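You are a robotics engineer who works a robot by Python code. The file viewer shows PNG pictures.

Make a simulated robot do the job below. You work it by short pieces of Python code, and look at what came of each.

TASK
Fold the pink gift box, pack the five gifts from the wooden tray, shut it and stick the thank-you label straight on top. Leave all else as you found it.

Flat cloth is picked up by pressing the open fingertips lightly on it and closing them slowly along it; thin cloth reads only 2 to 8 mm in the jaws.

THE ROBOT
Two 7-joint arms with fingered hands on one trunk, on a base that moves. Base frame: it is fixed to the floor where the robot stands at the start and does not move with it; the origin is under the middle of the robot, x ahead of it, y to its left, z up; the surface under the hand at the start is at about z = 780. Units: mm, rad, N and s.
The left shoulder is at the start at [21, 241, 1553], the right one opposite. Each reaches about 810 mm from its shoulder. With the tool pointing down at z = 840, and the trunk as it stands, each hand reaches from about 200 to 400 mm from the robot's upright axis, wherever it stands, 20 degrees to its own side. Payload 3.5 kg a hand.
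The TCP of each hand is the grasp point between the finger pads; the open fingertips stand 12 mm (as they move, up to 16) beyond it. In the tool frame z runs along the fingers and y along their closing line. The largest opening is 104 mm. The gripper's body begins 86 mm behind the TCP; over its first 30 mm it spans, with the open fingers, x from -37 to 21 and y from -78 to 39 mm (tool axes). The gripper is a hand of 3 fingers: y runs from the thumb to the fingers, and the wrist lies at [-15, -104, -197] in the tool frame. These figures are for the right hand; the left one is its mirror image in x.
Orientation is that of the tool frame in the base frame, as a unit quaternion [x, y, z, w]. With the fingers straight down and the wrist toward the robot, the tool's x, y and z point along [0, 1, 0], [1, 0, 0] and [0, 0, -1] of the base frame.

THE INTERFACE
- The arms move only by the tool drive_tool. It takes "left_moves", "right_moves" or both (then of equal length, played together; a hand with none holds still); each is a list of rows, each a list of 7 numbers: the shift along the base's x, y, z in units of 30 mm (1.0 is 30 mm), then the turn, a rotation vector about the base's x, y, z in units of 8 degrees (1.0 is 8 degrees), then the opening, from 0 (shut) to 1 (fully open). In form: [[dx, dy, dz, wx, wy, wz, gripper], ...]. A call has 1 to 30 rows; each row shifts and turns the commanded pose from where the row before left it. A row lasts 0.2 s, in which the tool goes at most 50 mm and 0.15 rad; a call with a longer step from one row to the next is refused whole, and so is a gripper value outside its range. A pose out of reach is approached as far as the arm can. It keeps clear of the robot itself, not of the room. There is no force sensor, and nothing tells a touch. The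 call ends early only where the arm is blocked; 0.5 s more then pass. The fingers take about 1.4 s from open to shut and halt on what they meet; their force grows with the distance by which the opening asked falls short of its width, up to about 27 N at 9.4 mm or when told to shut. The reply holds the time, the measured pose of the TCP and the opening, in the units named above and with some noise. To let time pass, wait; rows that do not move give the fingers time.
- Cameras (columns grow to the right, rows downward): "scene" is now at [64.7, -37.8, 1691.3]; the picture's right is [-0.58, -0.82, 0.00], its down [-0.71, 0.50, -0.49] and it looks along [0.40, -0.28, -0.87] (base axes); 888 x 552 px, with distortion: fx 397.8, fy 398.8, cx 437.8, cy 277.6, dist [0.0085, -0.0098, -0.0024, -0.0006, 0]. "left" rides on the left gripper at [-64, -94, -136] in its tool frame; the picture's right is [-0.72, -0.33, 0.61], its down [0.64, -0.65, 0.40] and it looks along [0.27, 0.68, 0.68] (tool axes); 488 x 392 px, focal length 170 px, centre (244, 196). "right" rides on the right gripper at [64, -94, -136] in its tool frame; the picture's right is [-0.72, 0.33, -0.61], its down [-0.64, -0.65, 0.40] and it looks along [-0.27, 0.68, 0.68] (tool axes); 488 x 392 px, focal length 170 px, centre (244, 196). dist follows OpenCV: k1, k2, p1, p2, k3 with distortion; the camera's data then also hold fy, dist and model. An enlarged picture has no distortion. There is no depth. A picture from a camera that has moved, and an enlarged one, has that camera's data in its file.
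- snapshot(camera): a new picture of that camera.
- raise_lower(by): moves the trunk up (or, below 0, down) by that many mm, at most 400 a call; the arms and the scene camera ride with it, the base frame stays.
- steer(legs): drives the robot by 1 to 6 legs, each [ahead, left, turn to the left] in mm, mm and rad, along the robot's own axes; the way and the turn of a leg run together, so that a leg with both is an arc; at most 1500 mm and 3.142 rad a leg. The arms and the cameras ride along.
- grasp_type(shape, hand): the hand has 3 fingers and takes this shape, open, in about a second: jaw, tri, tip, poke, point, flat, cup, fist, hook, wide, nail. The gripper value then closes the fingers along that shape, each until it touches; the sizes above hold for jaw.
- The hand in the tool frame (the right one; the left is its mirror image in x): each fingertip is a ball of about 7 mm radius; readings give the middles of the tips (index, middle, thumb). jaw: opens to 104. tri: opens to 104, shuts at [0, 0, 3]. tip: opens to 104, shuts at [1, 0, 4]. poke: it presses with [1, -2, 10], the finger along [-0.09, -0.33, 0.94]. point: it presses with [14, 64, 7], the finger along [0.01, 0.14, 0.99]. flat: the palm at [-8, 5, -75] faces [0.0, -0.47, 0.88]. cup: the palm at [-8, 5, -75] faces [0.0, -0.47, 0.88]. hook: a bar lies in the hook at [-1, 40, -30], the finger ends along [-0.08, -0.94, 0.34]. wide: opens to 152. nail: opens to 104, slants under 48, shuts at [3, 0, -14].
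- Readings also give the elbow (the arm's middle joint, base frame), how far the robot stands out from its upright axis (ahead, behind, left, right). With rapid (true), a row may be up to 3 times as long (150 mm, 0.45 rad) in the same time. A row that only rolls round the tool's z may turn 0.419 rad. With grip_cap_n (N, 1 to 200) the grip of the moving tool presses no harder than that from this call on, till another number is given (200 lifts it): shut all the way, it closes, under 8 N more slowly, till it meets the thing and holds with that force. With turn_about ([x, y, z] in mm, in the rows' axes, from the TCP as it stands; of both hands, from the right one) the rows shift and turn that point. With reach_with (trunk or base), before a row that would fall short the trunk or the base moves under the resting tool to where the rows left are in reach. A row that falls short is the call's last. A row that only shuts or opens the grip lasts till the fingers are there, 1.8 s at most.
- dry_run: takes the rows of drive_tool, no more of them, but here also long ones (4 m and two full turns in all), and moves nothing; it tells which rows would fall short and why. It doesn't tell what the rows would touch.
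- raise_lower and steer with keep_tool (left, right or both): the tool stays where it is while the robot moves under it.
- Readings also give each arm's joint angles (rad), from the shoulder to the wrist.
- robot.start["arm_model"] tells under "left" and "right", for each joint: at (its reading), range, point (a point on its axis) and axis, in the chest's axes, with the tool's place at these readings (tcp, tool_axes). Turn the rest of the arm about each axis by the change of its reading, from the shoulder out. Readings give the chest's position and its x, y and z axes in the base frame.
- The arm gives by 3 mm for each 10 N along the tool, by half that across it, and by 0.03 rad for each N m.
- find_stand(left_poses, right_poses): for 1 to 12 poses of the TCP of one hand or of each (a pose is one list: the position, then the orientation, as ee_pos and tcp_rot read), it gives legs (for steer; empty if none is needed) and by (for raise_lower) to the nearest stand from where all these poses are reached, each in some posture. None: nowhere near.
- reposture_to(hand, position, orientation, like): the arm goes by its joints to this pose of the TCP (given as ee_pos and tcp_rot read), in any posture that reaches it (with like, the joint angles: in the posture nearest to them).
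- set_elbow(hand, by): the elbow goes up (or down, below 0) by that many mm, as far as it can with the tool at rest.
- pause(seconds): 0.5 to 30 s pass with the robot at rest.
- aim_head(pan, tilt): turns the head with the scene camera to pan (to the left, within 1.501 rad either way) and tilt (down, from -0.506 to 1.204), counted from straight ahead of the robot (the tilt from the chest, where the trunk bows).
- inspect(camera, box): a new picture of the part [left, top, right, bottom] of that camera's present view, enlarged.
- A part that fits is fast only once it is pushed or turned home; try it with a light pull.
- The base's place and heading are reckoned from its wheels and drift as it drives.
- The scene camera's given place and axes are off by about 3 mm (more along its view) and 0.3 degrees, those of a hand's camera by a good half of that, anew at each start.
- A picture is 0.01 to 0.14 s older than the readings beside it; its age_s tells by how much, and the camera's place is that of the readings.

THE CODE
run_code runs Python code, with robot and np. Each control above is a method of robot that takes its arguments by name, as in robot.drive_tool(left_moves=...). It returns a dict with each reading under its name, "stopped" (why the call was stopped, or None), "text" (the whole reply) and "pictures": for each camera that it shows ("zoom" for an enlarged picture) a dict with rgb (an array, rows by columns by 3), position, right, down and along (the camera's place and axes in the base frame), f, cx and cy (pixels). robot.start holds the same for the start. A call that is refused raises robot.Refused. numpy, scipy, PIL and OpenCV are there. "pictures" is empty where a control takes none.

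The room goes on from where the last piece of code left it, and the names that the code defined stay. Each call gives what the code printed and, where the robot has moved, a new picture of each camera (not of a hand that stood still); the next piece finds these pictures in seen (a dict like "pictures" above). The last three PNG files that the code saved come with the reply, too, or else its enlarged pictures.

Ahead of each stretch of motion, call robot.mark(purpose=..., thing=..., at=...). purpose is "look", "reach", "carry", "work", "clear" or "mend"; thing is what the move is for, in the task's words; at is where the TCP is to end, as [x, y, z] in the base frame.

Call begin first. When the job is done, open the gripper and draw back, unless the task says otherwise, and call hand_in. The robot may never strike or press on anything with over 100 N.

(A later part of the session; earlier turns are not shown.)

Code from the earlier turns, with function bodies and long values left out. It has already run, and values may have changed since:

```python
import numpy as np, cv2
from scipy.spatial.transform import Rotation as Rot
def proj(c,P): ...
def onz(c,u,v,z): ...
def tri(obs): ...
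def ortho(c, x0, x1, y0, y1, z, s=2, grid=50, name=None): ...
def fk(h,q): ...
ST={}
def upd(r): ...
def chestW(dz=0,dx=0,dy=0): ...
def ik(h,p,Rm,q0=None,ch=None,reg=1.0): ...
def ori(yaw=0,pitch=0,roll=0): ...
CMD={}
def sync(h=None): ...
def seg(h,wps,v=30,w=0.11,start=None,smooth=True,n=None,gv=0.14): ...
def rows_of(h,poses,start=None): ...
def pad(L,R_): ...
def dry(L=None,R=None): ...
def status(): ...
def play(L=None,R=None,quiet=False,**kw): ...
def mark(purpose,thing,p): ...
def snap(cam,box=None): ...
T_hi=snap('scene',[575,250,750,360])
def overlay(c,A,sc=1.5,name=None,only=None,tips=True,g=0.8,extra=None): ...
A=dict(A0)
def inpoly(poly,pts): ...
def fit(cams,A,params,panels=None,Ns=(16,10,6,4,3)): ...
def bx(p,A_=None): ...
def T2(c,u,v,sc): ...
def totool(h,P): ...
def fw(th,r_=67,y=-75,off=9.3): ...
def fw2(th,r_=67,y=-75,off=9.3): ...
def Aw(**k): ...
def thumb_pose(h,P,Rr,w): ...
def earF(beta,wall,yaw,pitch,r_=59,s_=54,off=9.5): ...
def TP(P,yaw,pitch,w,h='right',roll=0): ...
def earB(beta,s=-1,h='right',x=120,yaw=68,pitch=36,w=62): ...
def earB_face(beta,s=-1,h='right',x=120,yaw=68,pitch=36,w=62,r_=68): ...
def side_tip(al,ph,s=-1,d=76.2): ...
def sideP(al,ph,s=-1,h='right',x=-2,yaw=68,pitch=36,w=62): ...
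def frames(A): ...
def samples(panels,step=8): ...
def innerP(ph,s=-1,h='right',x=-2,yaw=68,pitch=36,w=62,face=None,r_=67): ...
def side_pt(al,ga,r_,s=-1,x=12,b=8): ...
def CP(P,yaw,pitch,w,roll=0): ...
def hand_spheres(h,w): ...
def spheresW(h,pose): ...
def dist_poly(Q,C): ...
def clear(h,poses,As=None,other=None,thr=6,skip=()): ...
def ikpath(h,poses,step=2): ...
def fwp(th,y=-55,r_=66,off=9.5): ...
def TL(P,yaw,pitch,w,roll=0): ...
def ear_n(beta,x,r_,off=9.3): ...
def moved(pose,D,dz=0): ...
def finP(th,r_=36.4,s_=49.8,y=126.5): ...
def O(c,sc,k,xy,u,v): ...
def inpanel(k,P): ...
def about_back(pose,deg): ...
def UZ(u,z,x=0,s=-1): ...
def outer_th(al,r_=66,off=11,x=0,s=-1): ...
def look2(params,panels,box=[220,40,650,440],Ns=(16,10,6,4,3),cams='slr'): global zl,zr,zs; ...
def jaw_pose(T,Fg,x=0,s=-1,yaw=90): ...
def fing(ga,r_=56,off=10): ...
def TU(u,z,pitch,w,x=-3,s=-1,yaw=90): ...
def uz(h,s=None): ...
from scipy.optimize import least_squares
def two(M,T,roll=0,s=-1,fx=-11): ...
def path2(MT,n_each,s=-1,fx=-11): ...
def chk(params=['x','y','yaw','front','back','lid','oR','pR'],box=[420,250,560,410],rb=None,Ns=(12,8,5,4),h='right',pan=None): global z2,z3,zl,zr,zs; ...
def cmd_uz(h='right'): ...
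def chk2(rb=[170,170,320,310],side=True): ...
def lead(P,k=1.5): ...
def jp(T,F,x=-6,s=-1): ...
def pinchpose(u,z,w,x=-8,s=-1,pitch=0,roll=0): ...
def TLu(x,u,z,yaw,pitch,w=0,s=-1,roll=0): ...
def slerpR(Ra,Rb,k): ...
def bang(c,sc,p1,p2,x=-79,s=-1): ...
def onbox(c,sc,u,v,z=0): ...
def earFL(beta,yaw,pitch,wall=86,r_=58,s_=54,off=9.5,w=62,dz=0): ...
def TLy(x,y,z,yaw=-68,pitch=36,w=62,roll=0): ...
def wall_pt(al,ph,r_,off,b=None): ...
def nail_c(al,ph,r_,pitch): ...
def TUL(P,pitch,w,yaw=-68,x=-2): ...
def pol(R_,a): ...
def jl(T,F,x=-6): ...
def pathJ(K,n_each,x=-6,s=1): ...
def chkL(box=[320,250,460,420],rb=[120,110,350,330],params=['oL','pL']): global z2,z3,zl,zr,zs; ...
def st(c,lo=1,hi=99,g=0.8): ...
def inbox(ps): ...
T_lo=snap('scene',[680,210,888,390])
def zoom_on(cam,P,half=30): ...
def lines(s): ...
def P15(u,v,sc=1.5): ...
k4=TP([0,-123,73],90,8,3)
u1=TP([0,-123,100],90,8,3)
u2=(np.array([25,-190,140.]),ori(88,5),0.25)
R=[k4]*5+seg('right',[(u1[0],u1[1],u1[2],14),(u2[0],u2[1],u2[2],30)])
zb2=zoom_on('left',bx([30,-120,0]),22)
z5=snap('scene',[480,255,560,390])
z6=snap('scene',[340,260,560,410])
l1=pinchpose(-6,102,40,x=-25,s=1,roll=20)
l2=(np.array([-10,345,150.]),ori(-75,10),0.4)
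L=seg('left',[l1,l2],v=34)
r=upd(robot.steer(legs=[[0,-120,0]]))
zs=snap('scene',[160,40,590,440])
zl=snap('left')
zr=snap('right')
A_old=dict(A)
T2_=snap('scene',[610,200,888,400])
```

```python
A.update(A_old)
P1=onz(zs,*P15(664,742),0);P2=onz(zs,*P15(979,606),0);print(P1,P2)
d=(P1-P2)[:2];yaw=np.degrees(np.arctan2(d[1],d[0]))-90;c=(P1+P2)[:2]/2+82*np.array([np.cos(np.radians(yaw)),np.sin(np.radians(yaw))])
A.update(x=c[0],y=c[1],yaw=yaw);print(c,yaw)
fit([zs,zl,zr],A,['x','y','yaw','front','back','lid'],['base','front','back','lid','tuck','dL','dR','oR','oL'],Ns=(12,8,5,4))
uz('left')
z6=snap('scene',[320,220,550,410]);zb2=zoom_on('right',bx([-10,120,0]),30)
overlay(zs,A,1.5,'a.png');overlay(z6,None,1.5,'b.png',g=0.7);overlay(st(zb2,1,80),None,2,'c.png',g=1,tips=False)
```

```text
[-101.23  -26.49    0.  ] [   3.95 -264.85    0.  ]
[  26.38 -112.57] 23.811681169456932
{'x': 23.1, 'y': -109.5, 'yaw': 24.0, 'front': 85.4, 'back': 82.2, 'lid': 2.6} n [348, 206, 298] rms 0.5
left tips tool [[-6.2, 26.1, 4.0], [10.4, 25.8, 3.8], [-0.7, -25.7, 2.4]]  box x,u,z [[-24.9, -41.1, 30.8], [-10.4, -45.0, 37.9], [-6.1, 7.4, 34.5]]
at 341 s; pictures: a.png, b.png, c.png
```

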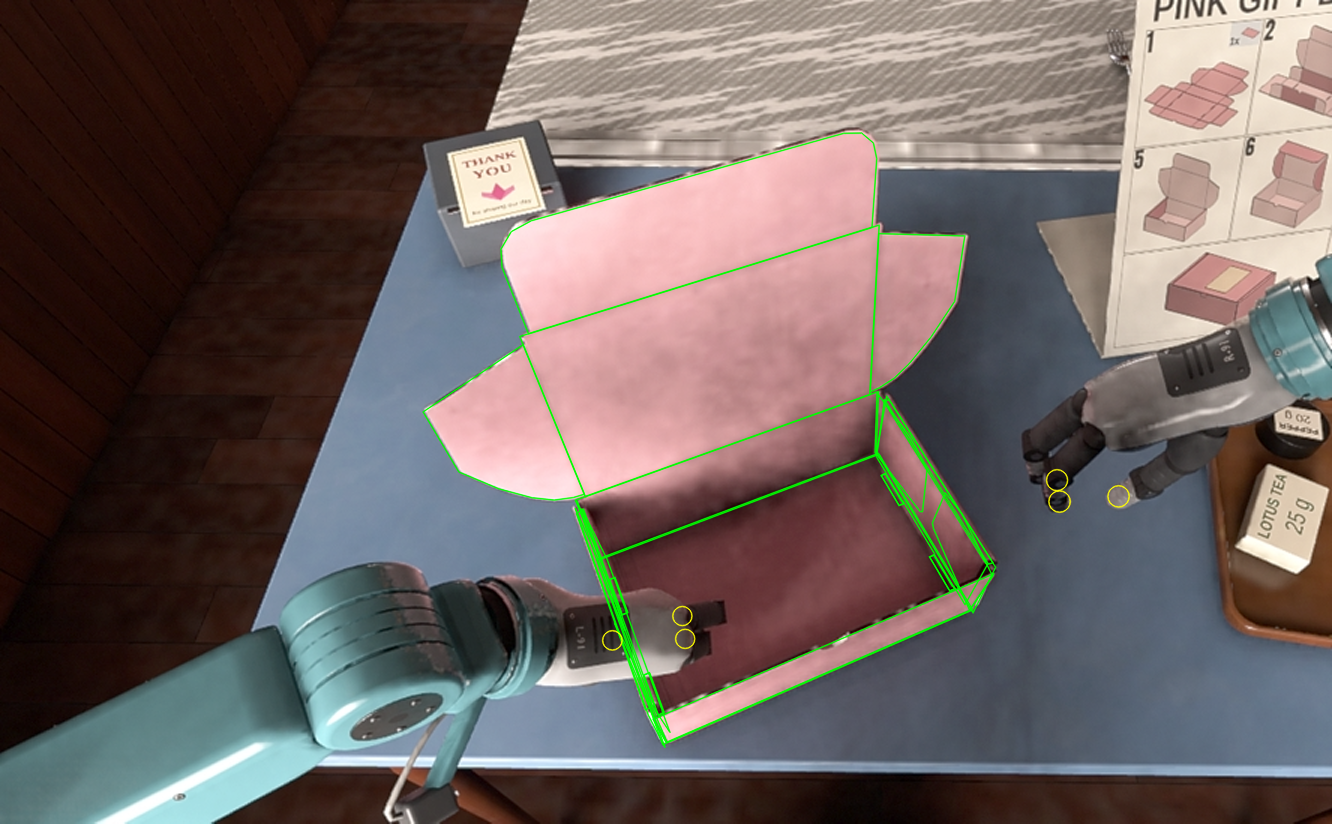

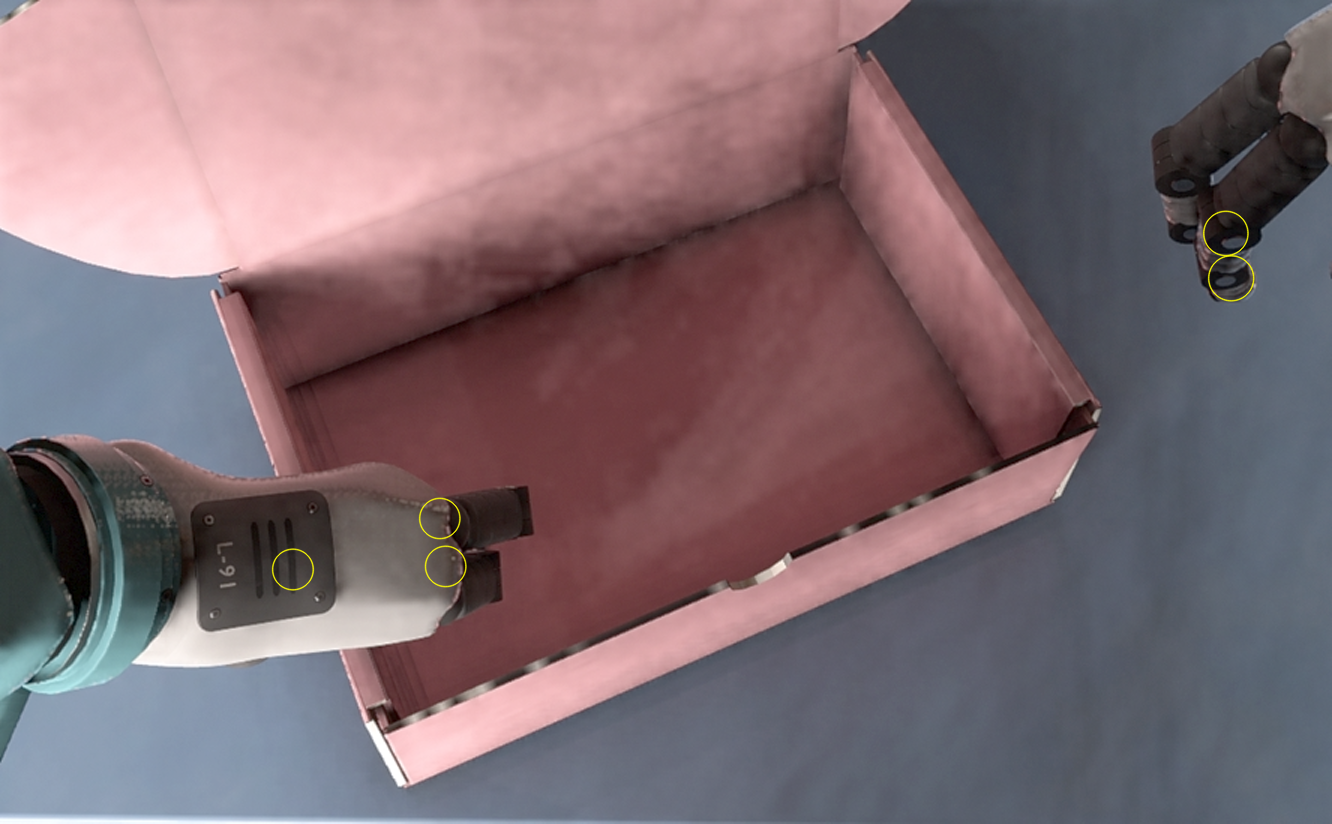

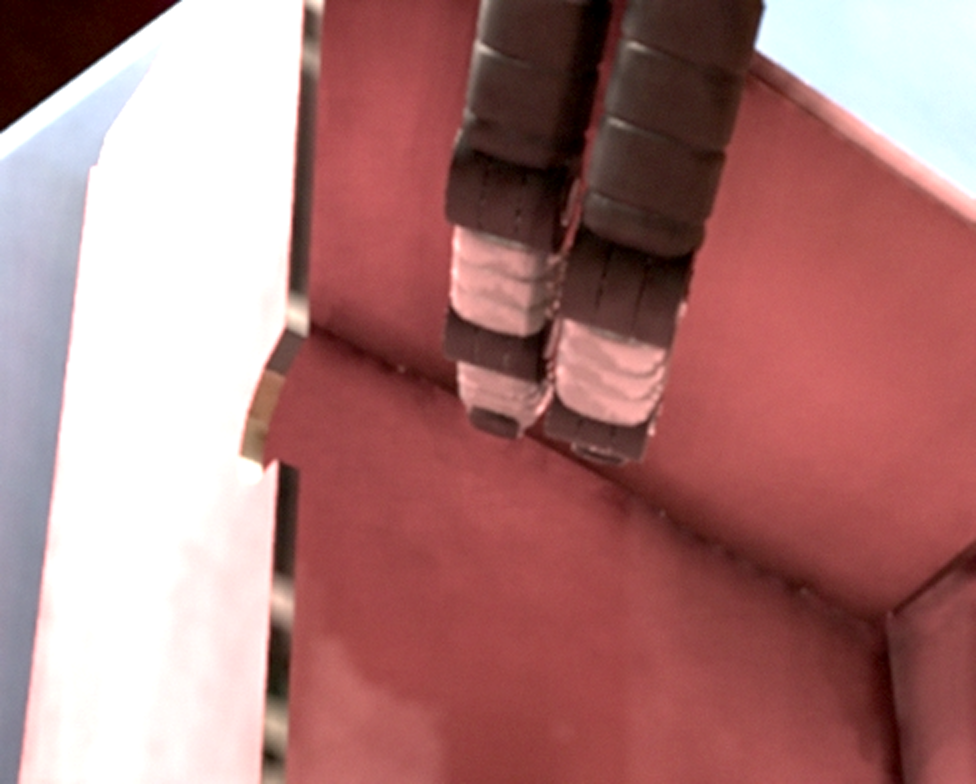

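```python
def cub(g,k,top):  # k: corner 0..3
    sx,sy=[(1,1),(1,-1),(-1,-1),(-1,1)][k];a=np.radians(g[2]);e1=np.array([np.cos(a),np.sin(a)]);e2=np.array([-np.sin(a),np.cos(a)])
    return np.r_[np.array(g[:2])+sx*g[3]/2*e1+sy*g[4]/2*e2,top]
obs=[('lo','L',0,1,581,260),('lo','L',1,1,717,313),('lo','L',2,1,692,475),('lo','L',3,1,547,413),('lo','L',0,0,549,284),('lo','L',3,0,517,437),('lo','L',2,0,656,497),
('hi','L',0,1,267,296),('hi','L',1,1,407,340),('hi','L',3,1,229,478),('hi','L',0,0,245,323),('hi','L',3,0,215,501),
('n','L',0,1,373,269),('n','L',1,1,494,317),('n','L',2,1,457,463),('n','L',3,1,337,411),('n','L',0,0,353,293),('n','L',3,0,310,429),('n','L',2,0,432,486),
('lo','P',3,1,1038,512),('lo','P',0,1,1222,463),('lo','P',2,1,1147,647),('lo','P',3,0,996,537),('lo','P',2,0,1100,657),
('hi','P',3,1,722,517),('hi','P',0,1,902,441),('hi','P',1,1,1006,559),('hi','P',3,0,698,545),
('n','P',3,1,770,494),('n','P',0,1,932,452),('n','P',1,1,1024,562),('n','P',2,1,852,608),('n','P',3,0,733,517),('n','P',2,0,819,629),('n','P',1,0,984,584)]
CM={'lo':T_lo,'hi':T_hi,'n':T2_}
def f(p):
    G={'L':p[0:6],'P':p[6:12]};z0=p[12];off={'n':np.zeros(3),'lo':np.r_[p[13:15],0],'hi':np.r_[p[15:17],0]}
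    return np.concatenate([proj(CM[c],cub(G[g],k,G[g][5] if t else z0)+off[c])-P15(u,v) for c,g,k,t,u,v in obs])
s=least_squares(f,[76,-516,-30,76,48,26,0,-677,-76,75,48,26,4,0,0,0,0],loss='soft_l1');print(s.x.round(1),abs(s.fun).mean().round(2))
GL,GP,Z0=s.x[:6],s.x[6:12],s.x[12];OFF={'n':np.zeros(3),'lo':np.r_[s.x[13:15],0],'hi':np.r_[s.x[15:17],0]}
CS={k:dict(c,position=c['position']-OFF[k]) for k,c in CM.items()}
for nm,ob in {'pep3':{'lo':(693,207),'hi':(384,221),'n':(483,221)},'pep4':{'lo':(588,188),'hi':(273,215),'n':(387,205)},'pep2':{'lo':(681,146),'hi':(371,153),'n':(476,163)},'gre':{'lo':(1260,320),'hi':(952,278),'n':(984,322)},'yel':{'lo':(931,274),'hi':(628,269)},'yelb':{'lo':(851,328),'hi':(560,332),'n':(624,330)},'greb':{'lo':(1193,401),'hi':(902,373),'n':(925,398)},'rimNL':{'lo':(545,615),'hi':(240,690),'n':(325,592)}}.items():
    print(nm,*tri([(CS[k],*P15(*uv)) for k,uv in ob.items()]))
ortho(CS['hi'],-70,230,-850,-420,25,s=3,name='a.png');ortho(CS['n'],-70,230,-850,-420,25,s=3,name='b.png');ortho(CS['lo'],-70,230,-850,-420,25,s=3,name='c.png')
```

```text
[  75.8 -518.6  -29.5   77.7   48.9   23.2    1.5 -680.1  -75.5   76.9   48.5   23.6    4.8    0.5    0.7    0.     1.4] 0.8
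pep3 [ 147.55 -572.34   21.41] [array([ 0.1, -0.2]), array([-0.2, -0.1]), array([0.2, 0.3])]
pep4 [ 153.22 -530.65   25.64] [array([0. , 0.2]), array([-0.8, -0.2]), array([0.8, 0. ])]
pep2 [ 174.8  -576.56   25.47] [array([ 0.4, -1. ]), array([-1.1, -0.8]), array([0.7, 1.6])]
gre [  95.47 -762.7    22.76] [array([ 0.1, -0.3]), array([ 0.1, -0. ]), array([-0. ,  0.2])]
yel [ 116.95 -651.91   19.92] [array([0.4, 0.6]), array([-0.2, -0.6])]
yelb [ 104.44 -629.28    1.44] [array([ 0.1, -0.3]), array([ 0.1, -0. ]), array([0. , 0.2])]
greb [  70.93 -742.04    2.72] [array([0.1, 1. ]), array([-0.2, -0.5]), array([ 0.2, -0.5])]
rimNL [ -16.58 -461.29    6.58] [array([ 0.9, -0.1]), array([3.2, 1. ]), array([-3.4, -1.2])]
at 341 s; pictures: a.png, b.png, c.png
```

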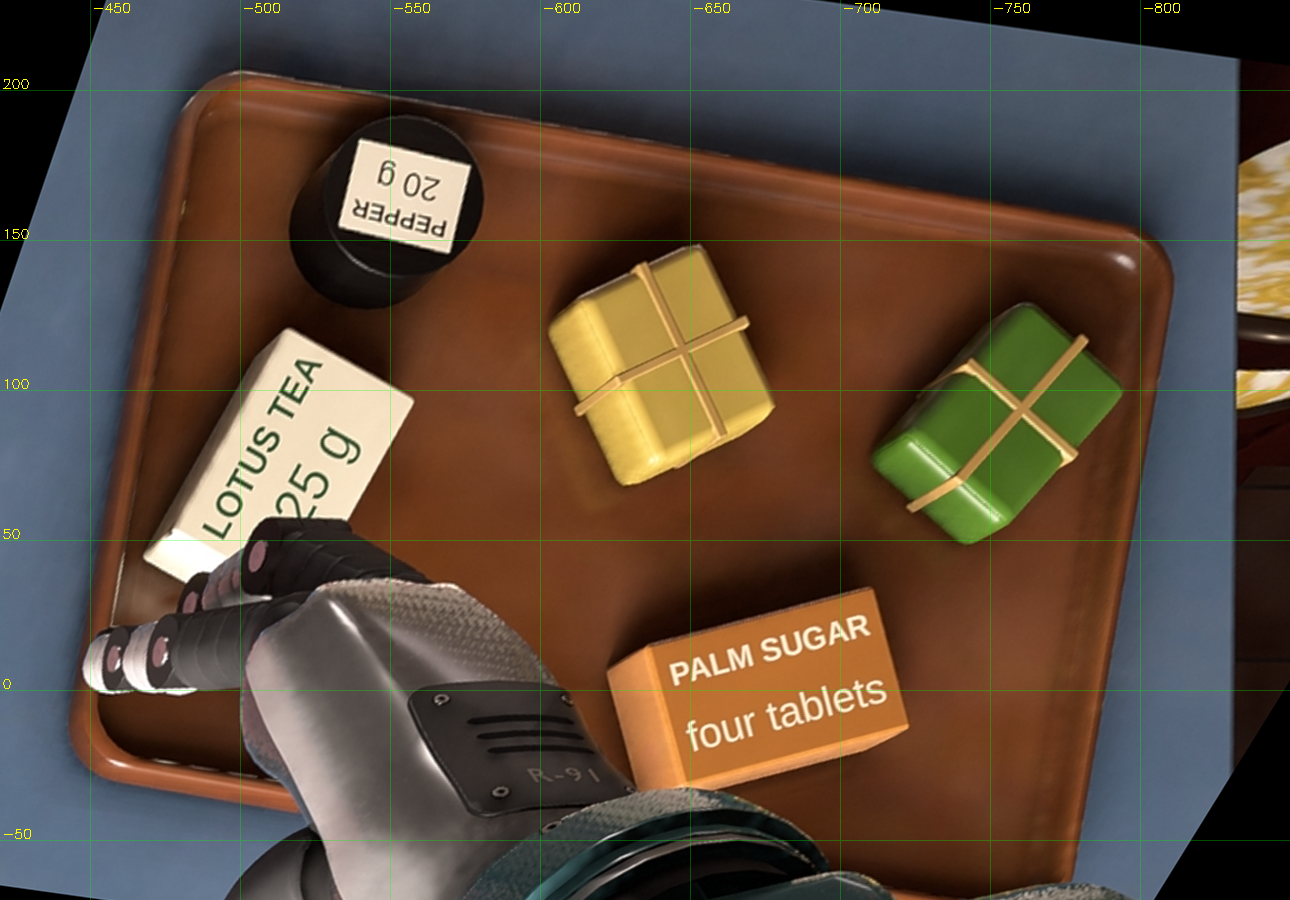

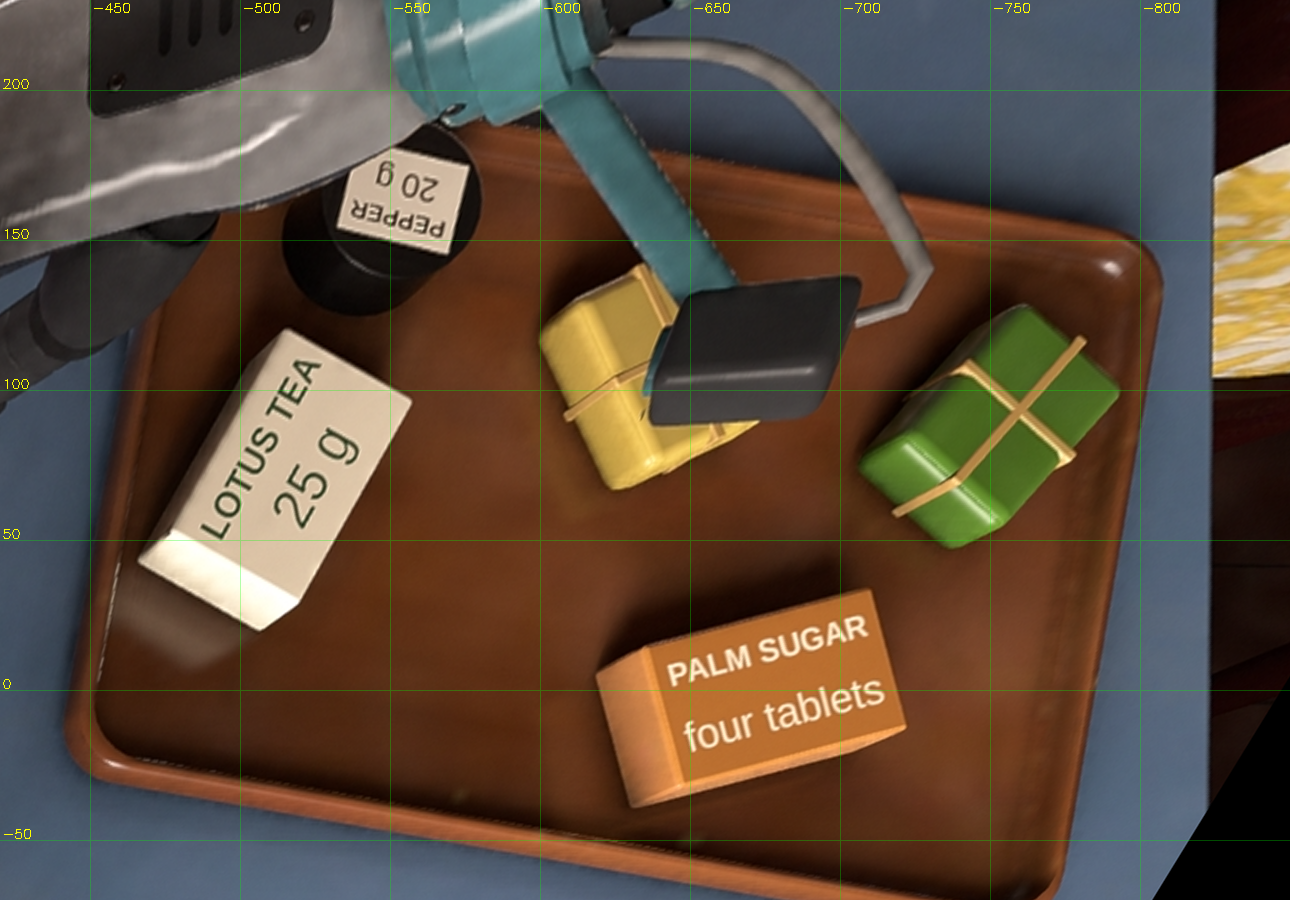

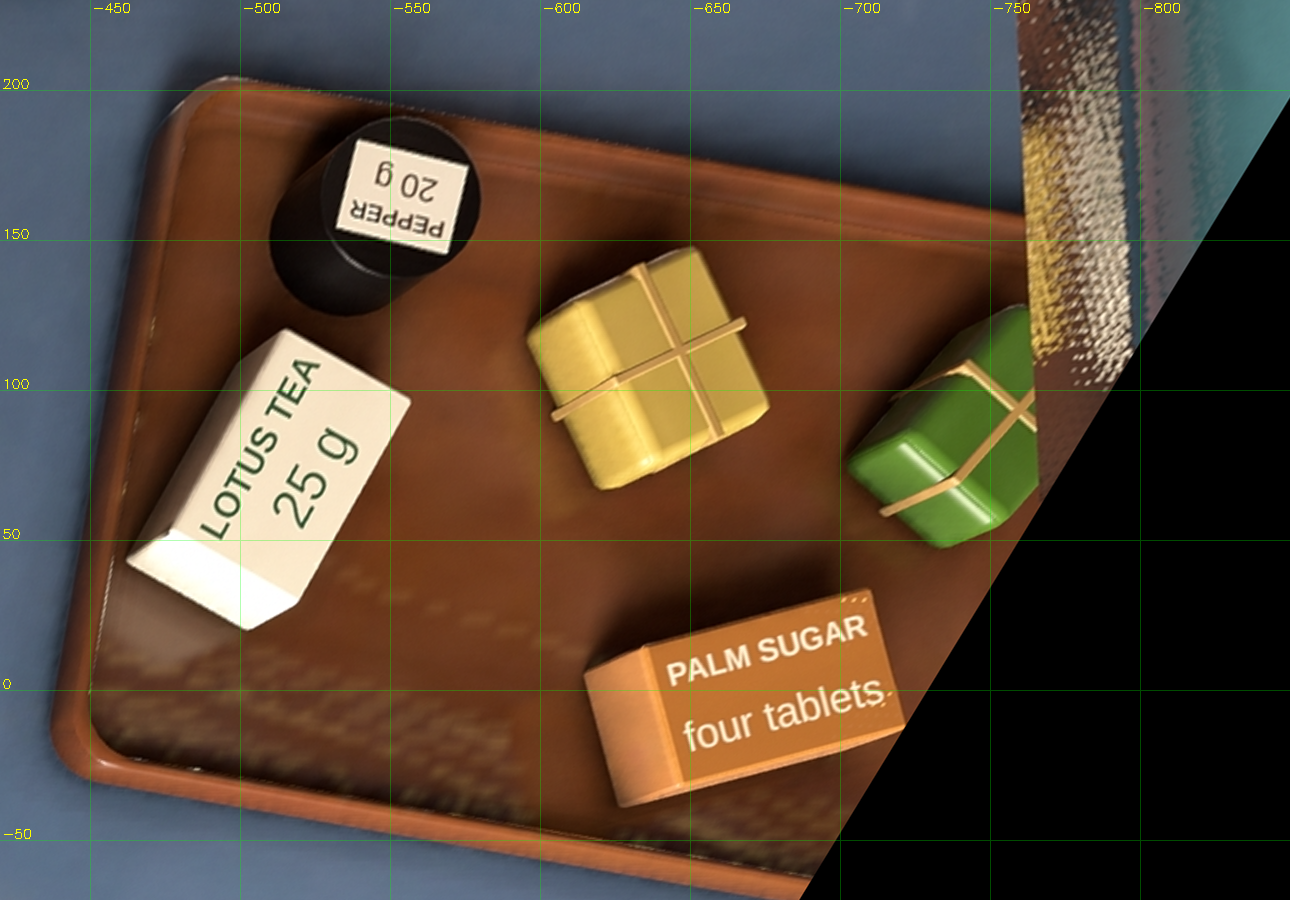

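```python
def steps(h,P,start=None):
    cur=start or CMD[h];d=[];a=[]
    for p in P:
        d.append(np.linalg.norm(p[0]-cur[0]));a.append(Rot.from_matrix(p[1]@cur[1].T).magnitude());cur=p
    return max(d),max(a)
def sg(h,wps,start=None,nmin=None,**k):
    P=seg(h,wps,start=start,**k);n=max(len(P),nmin or 0)
    while True:
        P=seg(h,wps,start=start,n=n,**k);d,a=steps(h,P,start)
        if d<=47 and a<=0.145: return P
        n+=1
def WP(p,yaw,w,pitch=0,roll=0): return (np.array(p,float),ori(yaw,pitch,roll),w/104)
GIFT={'pepper':dict(c=[164.8,-554],yaw=-78,w=53.5,name='pepper tin'),'lotus':dict(c=[75.8,-518.6],yaw=-29.5,w=77.7,name='lotus tea'),'palm':dict(c=[1.5,-680.1],yaw=-75.5,w=76.9,name='palm sugar'),
'yellow':dict(c=[117,-651.5],yaw=25,w=61,name='yellow parcel'),'green':dict(c=[95.5,-762.7],yaw=-42.5,w=62,name='green parcel')}
g=GIFT['pepper'];pre=WP([*g['c'],60],g['yaw'],g['w']+14)
R=sg('right',[WP([30,-400,140],30,40),WP([100,-510,120],-40,60),pre],w=0.135)
dry(None,R)
print(chestW()[0])
q,e,pts=ik('right',pre[0],pre[1],q0=[0.5,0,0.5,1.3,-0.3,-1.2,0.7]);print(q.round(2),e,pts[3].round())
```

```text
DRY 22 right hand would fall short: row 13, 14, 15, 16, 17, 18, 19, 20, 21, 22 (row 13: joint 5, 7 at its end (1 is at the shoulder); short by 14.0 mm and 0.14 rad; another posture of the arm reaches the last pose; with reach_with the robot looks for a place from which the rows are in reach)
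right fingertips at the last pose, as now bent (base frame): [[1157.0, -548.0, 839.0], [1157.0, -565.0, 839.0], [1117.0, -555.0, 840.0]]
[-345.9  -119.53  457.6 ]
[ 0.7  -0.    0.34  1.24 -0.74 -1.45  1.  ] 0.005349994416207594 [-136. -370.  221.]
at 341 s; pictures: scene
```

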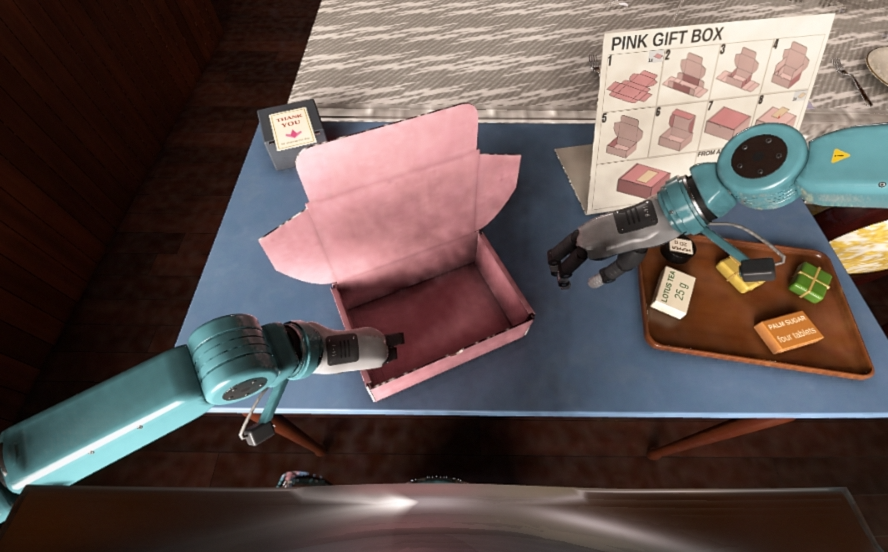

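```python
m1=pinchpose(-3,38,0,x=-12,s=1,roll=20);m1=(m1[0],ori(-74,0,20),0.0)
A_now=dict(A);Ls=[]
wp=[]
for t in (0.33,0.66,1.0):
    A.update(x=23.1+t*(15-23.1),y=-109.5+t*(-120+109.5),yaw=24*(1-t));wp.append(pinchpose(-3,38,0,x=-12,s=1,roll=20-8*t))
wp[0]=(wp[0][0],ori(-77,0,17.3),0.0)
A.update(A_now)
L=sg('left',[m1],nmin=4)+[m1]*2+sg('left',wp,start=m1,v=9,w=0.06)
L+=[L[-1]]
print(steps('left',L));ikpath('left',L)
mark('mend','pink gift box',wp[-1][0])
play(L,None,grip_cap_n=14)
A.update(x=15,y=-120,yaw=0)
zs=snap('scene',[220,40,650,440]);zl=snap('left');zr=snap('right')
fit([zs,zl,zr],A,['x','y','yaw'],['base','front','back','lid','tuck','dL','dR','oR','oL'],Ns=(20,16,12,8,5,4));uz('left')
overlay(zs,A,1.5,'a.png')
```

```text
(np.float64(8.480682051913169), 0.05594600657800602)
ik left max err 0.0 q end [ 0.5   0.76 -0.87  1.95  1.09 -0.99 -0.85] elbow [-216.  312.  248.]
["left joints allow a turn about the tool's z of: [3.84, -1.745]"]
left at [ 3.3  5.6 38.2] err [0.3 0.6 0.2] rot [-0.3  0.1  0.1] w 7.7 q [ 0.53  0.78 -0.92  1.95  1.1  -0.96 -0.83]
right at [  22.8 -313.   139.9] err [0.1 0.1 0. ] rot [0. 0. 0.] w 24.5 q [ 1.89  0.97 -2.3   1.88 -0.76  0.57  1.84]
{'x': 42.2, 'y': -112.4, 'yaw': 13.1} n [375, 204, 279] rms 0.5
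left tips tool [[-5.9, 11.8, 3.8], [11.7, 9.0, 3.0], [-0.9, -9.3, 1.9]]  box x,u,z [[-18.5, -14.6, 33.3], [-1.3, -15.7, 37.7], [-9.4, 5.0, 36.1]]
at 344 s; pictures: scene, left, a.png
```

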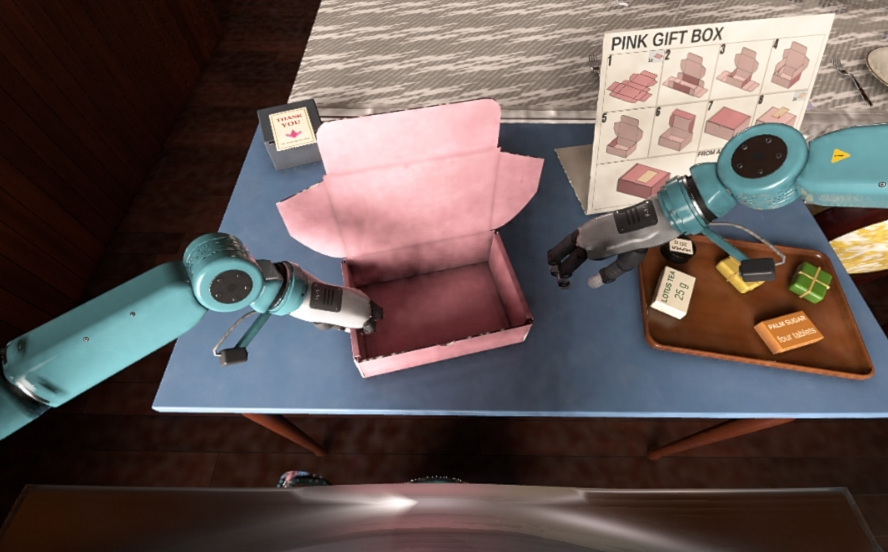

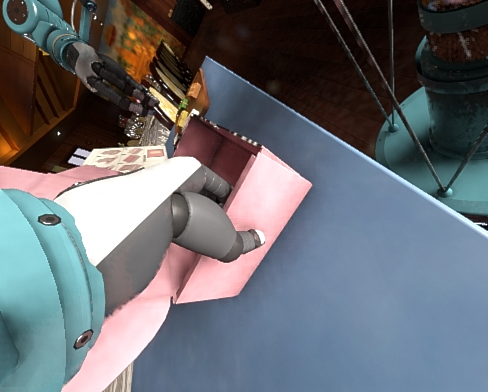

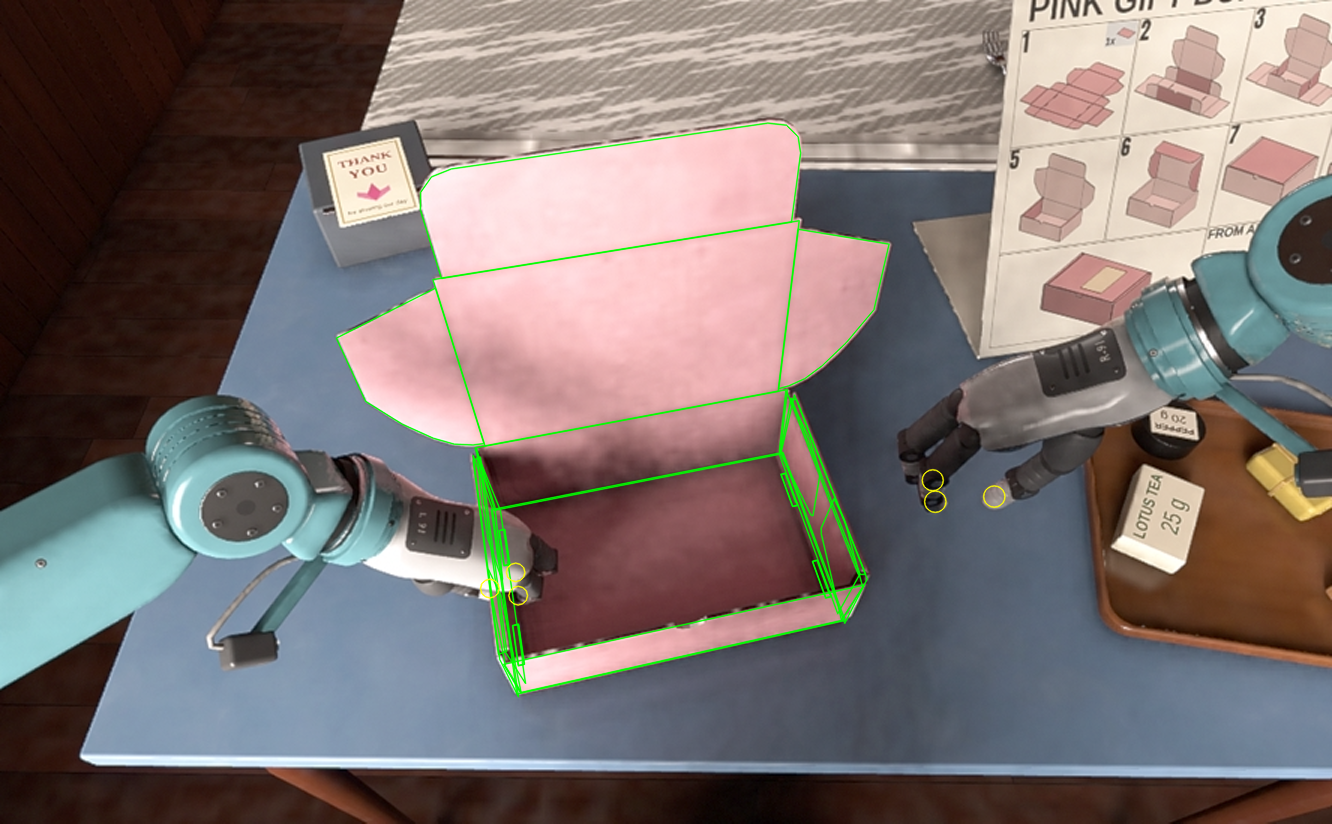

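```python
p0,R0_,g0=CMD['left']
t1=(p0+[0,0,0.5],ori(-105,0,12),0.0)
L=[CMD['left']]+sg('left',[t1],w=0.05)+[t1]
mark('mend','pink gift box',t1[0])
play(L,None,grip_cap_n=200)
A.update(x=14,y=-119,yaw=0)
zs=snap('scene',[220,40,650,440]);zl=snap('left');zr=snap('right')
fit([zs,zl,zr],A,['x','y','yaw'],['base','front','back','lid','tuck','dL','dR','oR','oL'],Ns=(20,16,12,8,5,4));uz('left')
overlay(zs,A,1.5,'a.png')
```

```text
["left joints allow a turn about the tool's z of: [3.491, -2.094]"]
left at [ 0.3  6.8 37.4] err [-2.7  1.8 -1.1] rot [-0.2 -0.  -0.2] w 5.0 q [ 0.62  0.76 -0.96  1.85  1.33 -1.05 -1.18]
right at [  22.8 -313.   139.9] err [0.1 0.1 0. ] rot [0. 0. 0.] w 24.6 q [ 1.89  0.97 -2.3   1.88 -0.76  0.57  1.84]
{'x': -16.3, 'y': -117.7, 'yaw': -13.3} n [354, 251, 230] rms 0.7
left tips tool [[-5.7, 8.9, 3.6], [10.6, 9.7, 2.8], [-0.2, -8.9, 2.6]]  box x,u,z [[-17.7, -11.8, 32.7], [-1.9, -13.1, 36.9], [-11.9, 5.9, 34.8]]
at 346 s; pictures: scene, left, a.png
```

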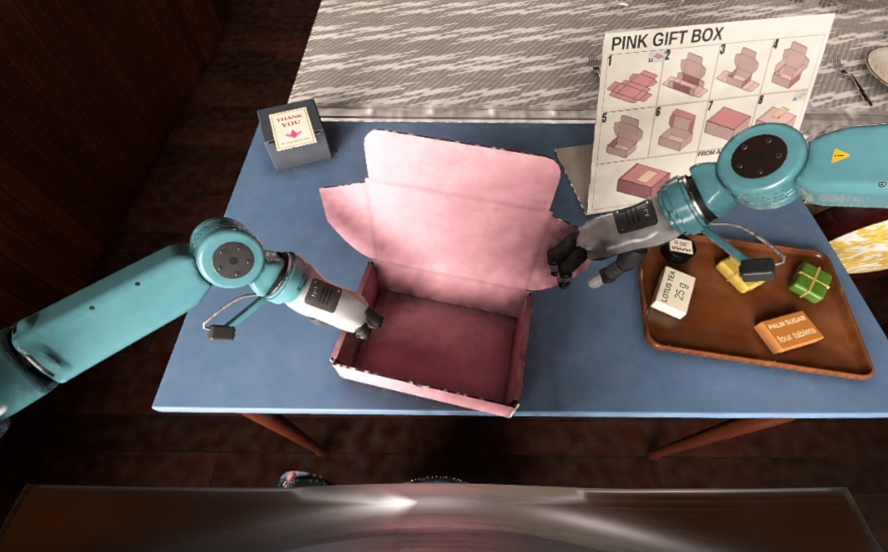

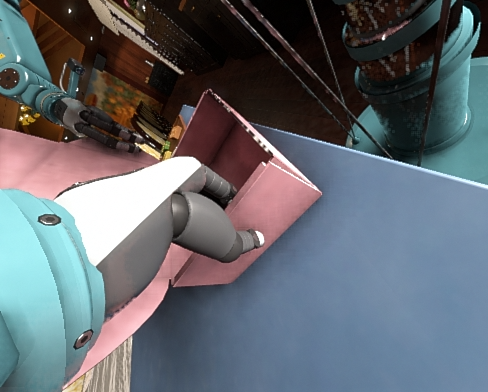

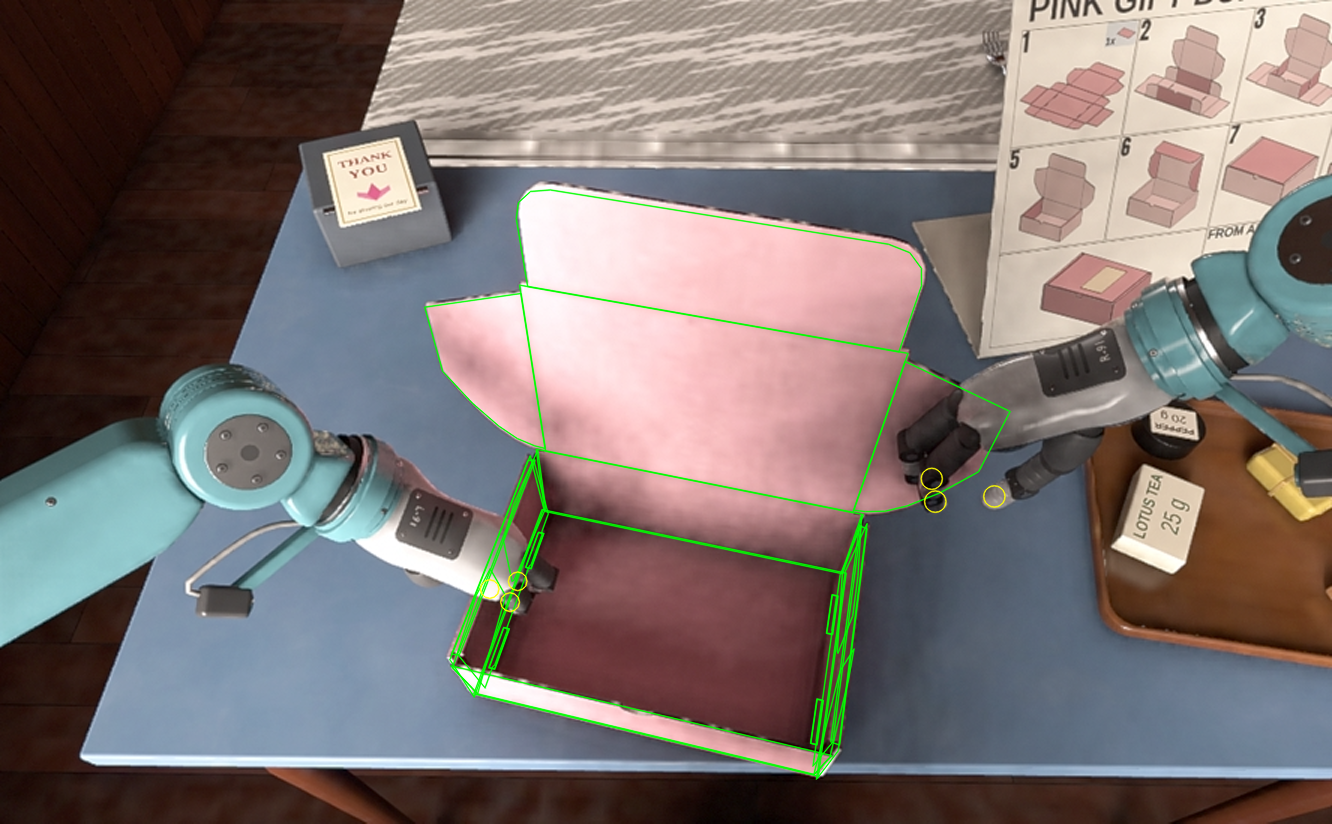

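```python
t1=(np.array([5,5,38.]),ori(-91,0,12),0.0)
L=sg('left',[t1],w=0.05)+[t1]
mark('mend','pink gift box',t1[0])
play(L,None)
A.update(x=16,y=-119,yaw=0)
zs=snap('scene',[220,40,650,440]);zl=snap('left');zr=snap('right')
fit([zs,zl,zr],A,['x','y','yaw','front','back','lid','dR'],['base','front','back','lid','tuck','dL','dR','oR','oL'],Ns=(16,12,8,5,4));uz('left')
overlay(zs,A,1.5,'a.png')
# joint-space preview of the right arm's change of posture
def jpreview(h,q1,n=12):
    q0=np.array(ST[h+'_joint angles']);cp,cR=chestW();out=[]
    for t in np.linspace(0,1,n+1):
        a,b,pts=fk(h,q0+t*(np.array(q1)-q0));p=cR@a+cp;Rm=cR@b;pts=pts@cR.T+cp;out.append((p,Rm,CMD[h][2]))
        print(round(t,2),'tcp',p.round(),'wrist',pts[5].round(),'elbow',pts[3].round(),'cam',(p+Rm@[66*(1 if h=='right' else -1),-102,-143]).round())
    return out
tgR=WP([130,-535,125],-70,60)
q,e,pts=ik('right',tgR[0],tgR[1],q0=[0.7,0,0.34,1.24,-0.74,-1.45,1.]);print(q.round(2));qR=q
pv=jpreview('right',q);clear('right',pv,thr=30)
```

```text
["left joints allow a turn about the tool's z of: [3.84, -1.745]"]
left at [ 5.2  4.6 39.5] err [ 0.2 -0.4  1.5] rot [-0.2  0.2  0.1] w 5.8 q [ 0.55  0.78 -0.92  1.94  1.13 -0.96 -0.85]
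right at [  22.8 -313.   139.9] err [0.1 0.1 0. ] rot [0. 0. 0.] w 24.6 q [ 1.89  0.97 -2.3   1.88 -0.76  0.57  1.84]
{'x': 3.5, 'y': -119.4, 'yaw': -5.6, 'front': 86.2, 'back': 81.8, 'lid': 1.5, 'dR': 1.5} n [351, 277, 223] rms 0.52
left tips tool [[-4.3, 8.3, 2.9], [10.1, 9.8, 3.2], [1.0, -8.5, 2.1]]  box x,u,z [[-13.3, -13.0, 35.8], [0.9, -13.3, 38.5], [-9.7, 4.2, 37.6]]
[ 0.6  -0.03  0.3   1.65 -0.67 -1.65  0.72]
0.0 tcp [  22. -314.  141.] wrist [  32. -435.  329.] elbow [-140. -597.  478.] cam [ -48. -425.  275.]
0.08 tcp [  82. -239.  184.] wrist [  49. -388.  347.] elbow [-118. -579.  465.] cam [ -15. -369.  276.]
0.17 tcp [ 129. -168.  246.] wrist [  59. -342.  367.] elbow [ -99. -559.  448.] cam [  13. -309.  288.]
0.25 tcp [ 165. -115.  323.] wrist [  64. -304.  390.] elbow [ -84. -538.  428.] cam [  37. -252.  312.]
0.33 tcp [195. -92. 406.] wrist [  67. -275.  413.] elbow [ -73. -517.  405.] cam [  57. -205.  346.]
0.42 tcp [ 224. -104.  482.] wrist [  69. -258.  436.] elbow [ -68. -496.  380.] cam [  78. -174.  387.]
0.5 tcp [ 253. -151.  536.] wrist [  72. -255.  455.] elbow [ -67. -476.  353.] cam [ 101. -166.  427.]
0.58 tcp [ 281. -227.  555.] wrist [  79. -266.  468.] elbow [ -70. -456.  326.] cam [ 127. -181.  458.]
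0.67 tcp [ 301. -317.  530.] wrist [  87. -288.  469.] elbow [ -79. -436.  299.] cam [ 154. -217.  469.]
0.75 tcp [ 302. -407.  462.] wrist [  96. -321.  457.] elbow [ -92. -417.  273.] cam [ 177. -267.  455.]
0.83 tcp [ 277. -480.  360.] wrist [ 101. -360.  428.] elbow [-110. -398.  247.] cam [ 190. -323.  413.]
0.92 tcp [ 219. -525.  240.] wrist [  97. -402.  382.] elbow [-133. -379.  224.] cam [ 184. -375.  348.]
1.0 tcp [ 130. -535.  125.] wrist [  80. -442.  322.] elbow [-159. -359.  203.] cam [ 157. -417.  268.]
clear right 13 {'lid': (-4.3, 'tip', 1), 'tuck': (-12.7, 'thumbM', 2), 'dR': (-0.5, 'thumb', 1)}
at 347 s; pictures: scene, left, a.png
```

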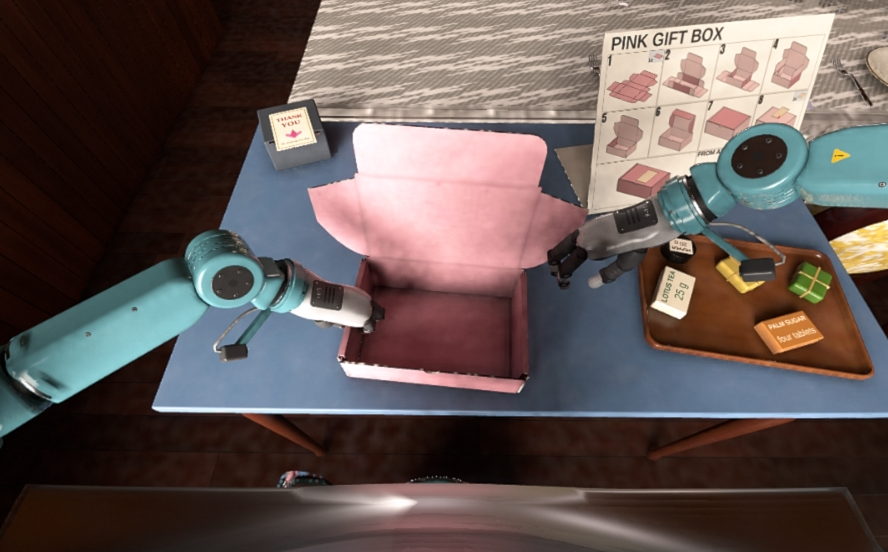

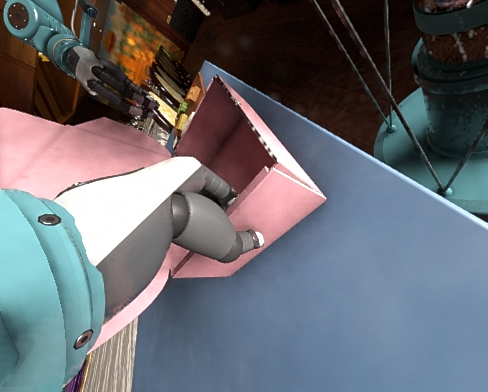

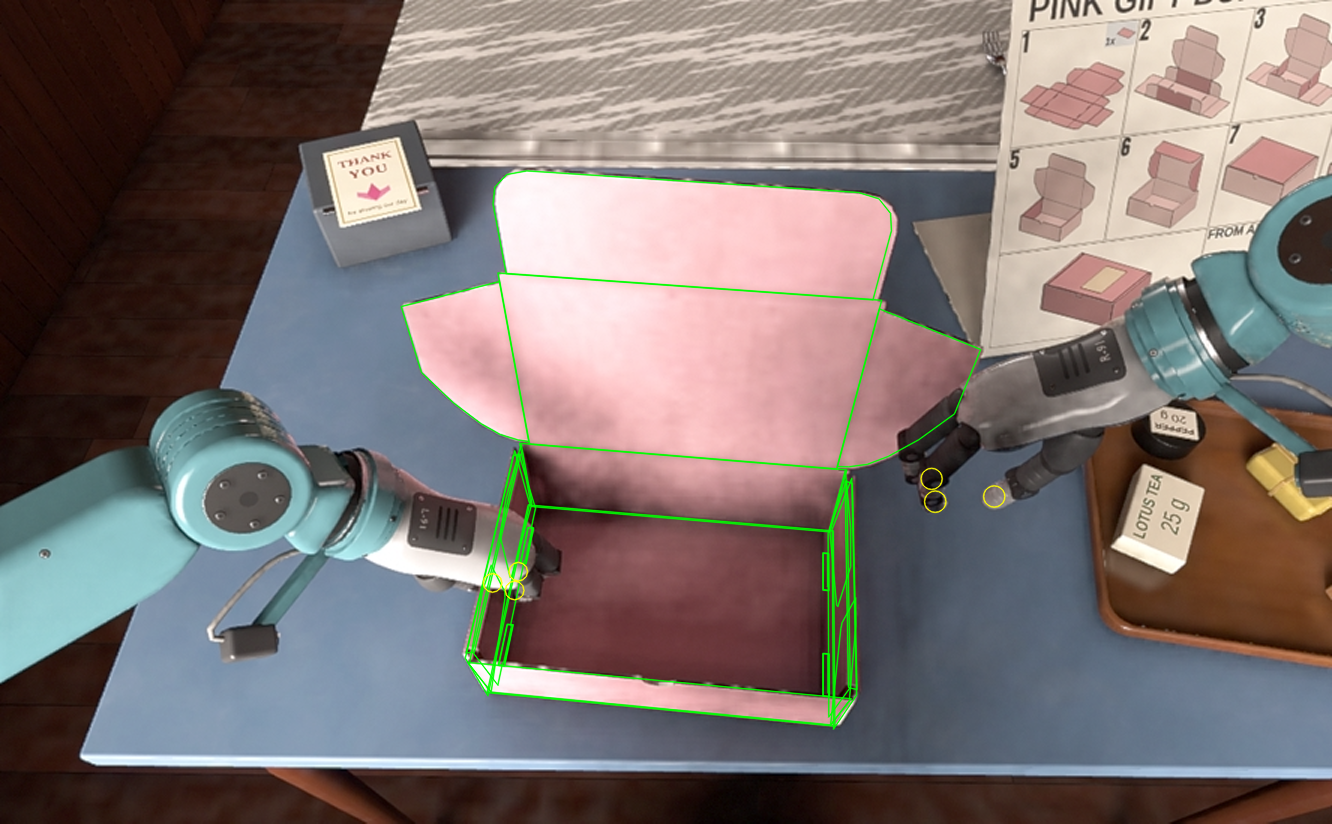

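```python
def dq(L=None,R=None):
    (L,R),n=pad(L,R);k=int(np.ceil(n/30));kw={}
    for h,x in (('left',L),('right',R)):
        if x:
            idx=np.unique(np.round(np.linspace(0,n-1,min(n,30))).astype(int));kw[h+'_moves']=rows_of(h,[x[i] for i in idx])
    return robot.dry_run(**kw)['text'].split('\n')[0][:210]
g=GIFT['pepper'];pre=WP([*g['c'],60],g['yaw'],g['w']+14)
for ym,pm in [(55,25),(55,35),(40,25),(40,35),(65,40),(25,35),(45,45)]:
    R=sg('right',[WP([50,-385,150],ym,40,pm),WP([100,-470,140],-15,55,pm*0.6),WP([150,-545,100],-62,66,4),pre],w=0.135)
    print(ym,pm,len(R),dq(None,R))
```

```text
55 25 23 every row is in reach
55 35 24 every row is in reach
40 25 23 every row is in reach
40 35 24 right hand would fall short: row 14, 15, 16, 17, 18, 19, 20, 21, 22, 23, 24 (row 14: joint 3, 5 at its end (1 is at the shoulder); short by 10.0 mm and 0.105 rad; another posture of the arm reaches the last pos
65 40 25 right hand would fall short: row 16, 17, 18, 19, 20, 21, 22, 23, 24, 25 (row 16: joint 3, 5 at its end (1 is at the shoulder); short by 8.0 mm and 0.105 rad; another posture of the arm reaches the last pose; wi
25 35 23 every row is in reach
45 45 25 right hand would fall short: row 16, 17, 18, 19, 20, 21, 22, 23, 24 (row 16: joint 5 at its end (1 is at the shoulder); short by 10.0 mm and 0.105 rad; another posture of the arm reaches the last pose; with rea
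at 347 s; pictures: scene
```

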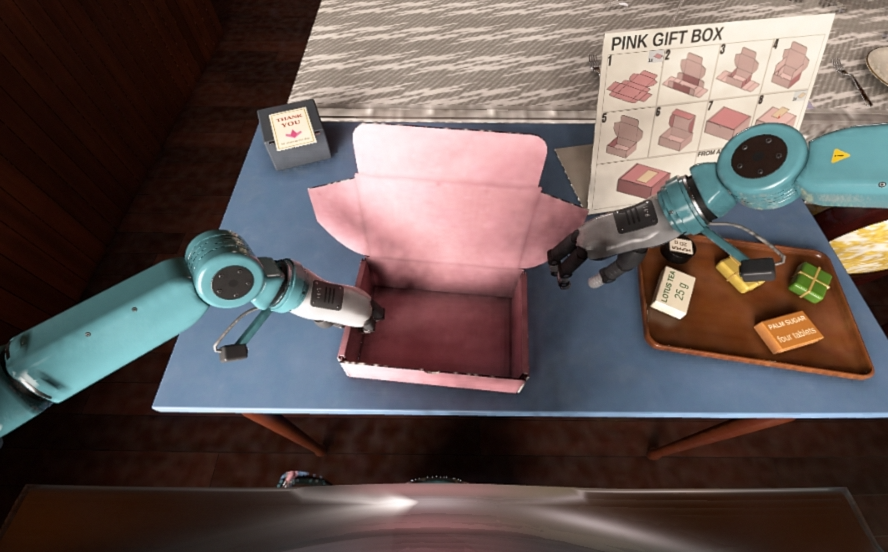

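```python
R=sg('right',[WP([42,-388,150],50,40,25),WP([100,-470,140],-15,55,15),WP([150,-545,100],-62,66,4),pre],w=0.135)
pl,Rl,_=CMD['left']
o1=(pl,Rl,0.17);o2=(pl,Rl,0.32)
l1=(pl+[-12,-2,66],ori(-90,0,12),0.36);l2=WP([-10,170,155],-78,30,10)
L=[o1,o2,o2]+sg('left',[l1,l2],start=o2,v=26)
clear('right',R,thr=15);clear('left',L[2:],thr=4);print(dq(L,R),steps('left',L),steps('right',R))
ok='every row' in dq(L,R)
if ok:
    mark('reach','pepper tin',pre[0]);play(L,R)
    zr=snap('right');zs=snap('scene',[560,150,888,400])
    def circ(c,r,z): return [[c[0]+r*np.cos(t),c[1]+r*np.sin(t),z] for t in np.linspace(0,6.283,30)]
    ex=[circ(g['c'],26.75,24.5),circ(g['c'],26.75,4)]
    overlay(zr,None,2.2,'a.png',extra=ex);overlay(zs,None,1.5,'b.png',extra=ex)
```

```text
clear right 23 {}
clear left 11 {}
every row is in reach (np.float64(38.67779553052149), 0.0459436907170236) (np.float64(22.396773651465296), 0.13132640124542233)
["left joints allow a turn about the tool's z of: [2.618, -0.524]", "right joints allow a turn about the tool's z of: [0.698, -1.396]"]
left at [-10.5 170.4 156.6] err [-0.5  0.4  1.6] rot [-0.2 -0.1  0. ] w 28.8 q [ 0.34  1.35 -0.5   1.95  2.02 -0.97 -1.17]
right at [ 165.7 -554.8   59.9] err [ 0.9 -0.8 -0.1] rot [0.  0.  0.1] w 66.2 q [ 1.45  0.75 -1.91  1.24  0.94 -1.33  2.11]
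at 353 s; pictures: scene, right, left, a.png, b.png
```

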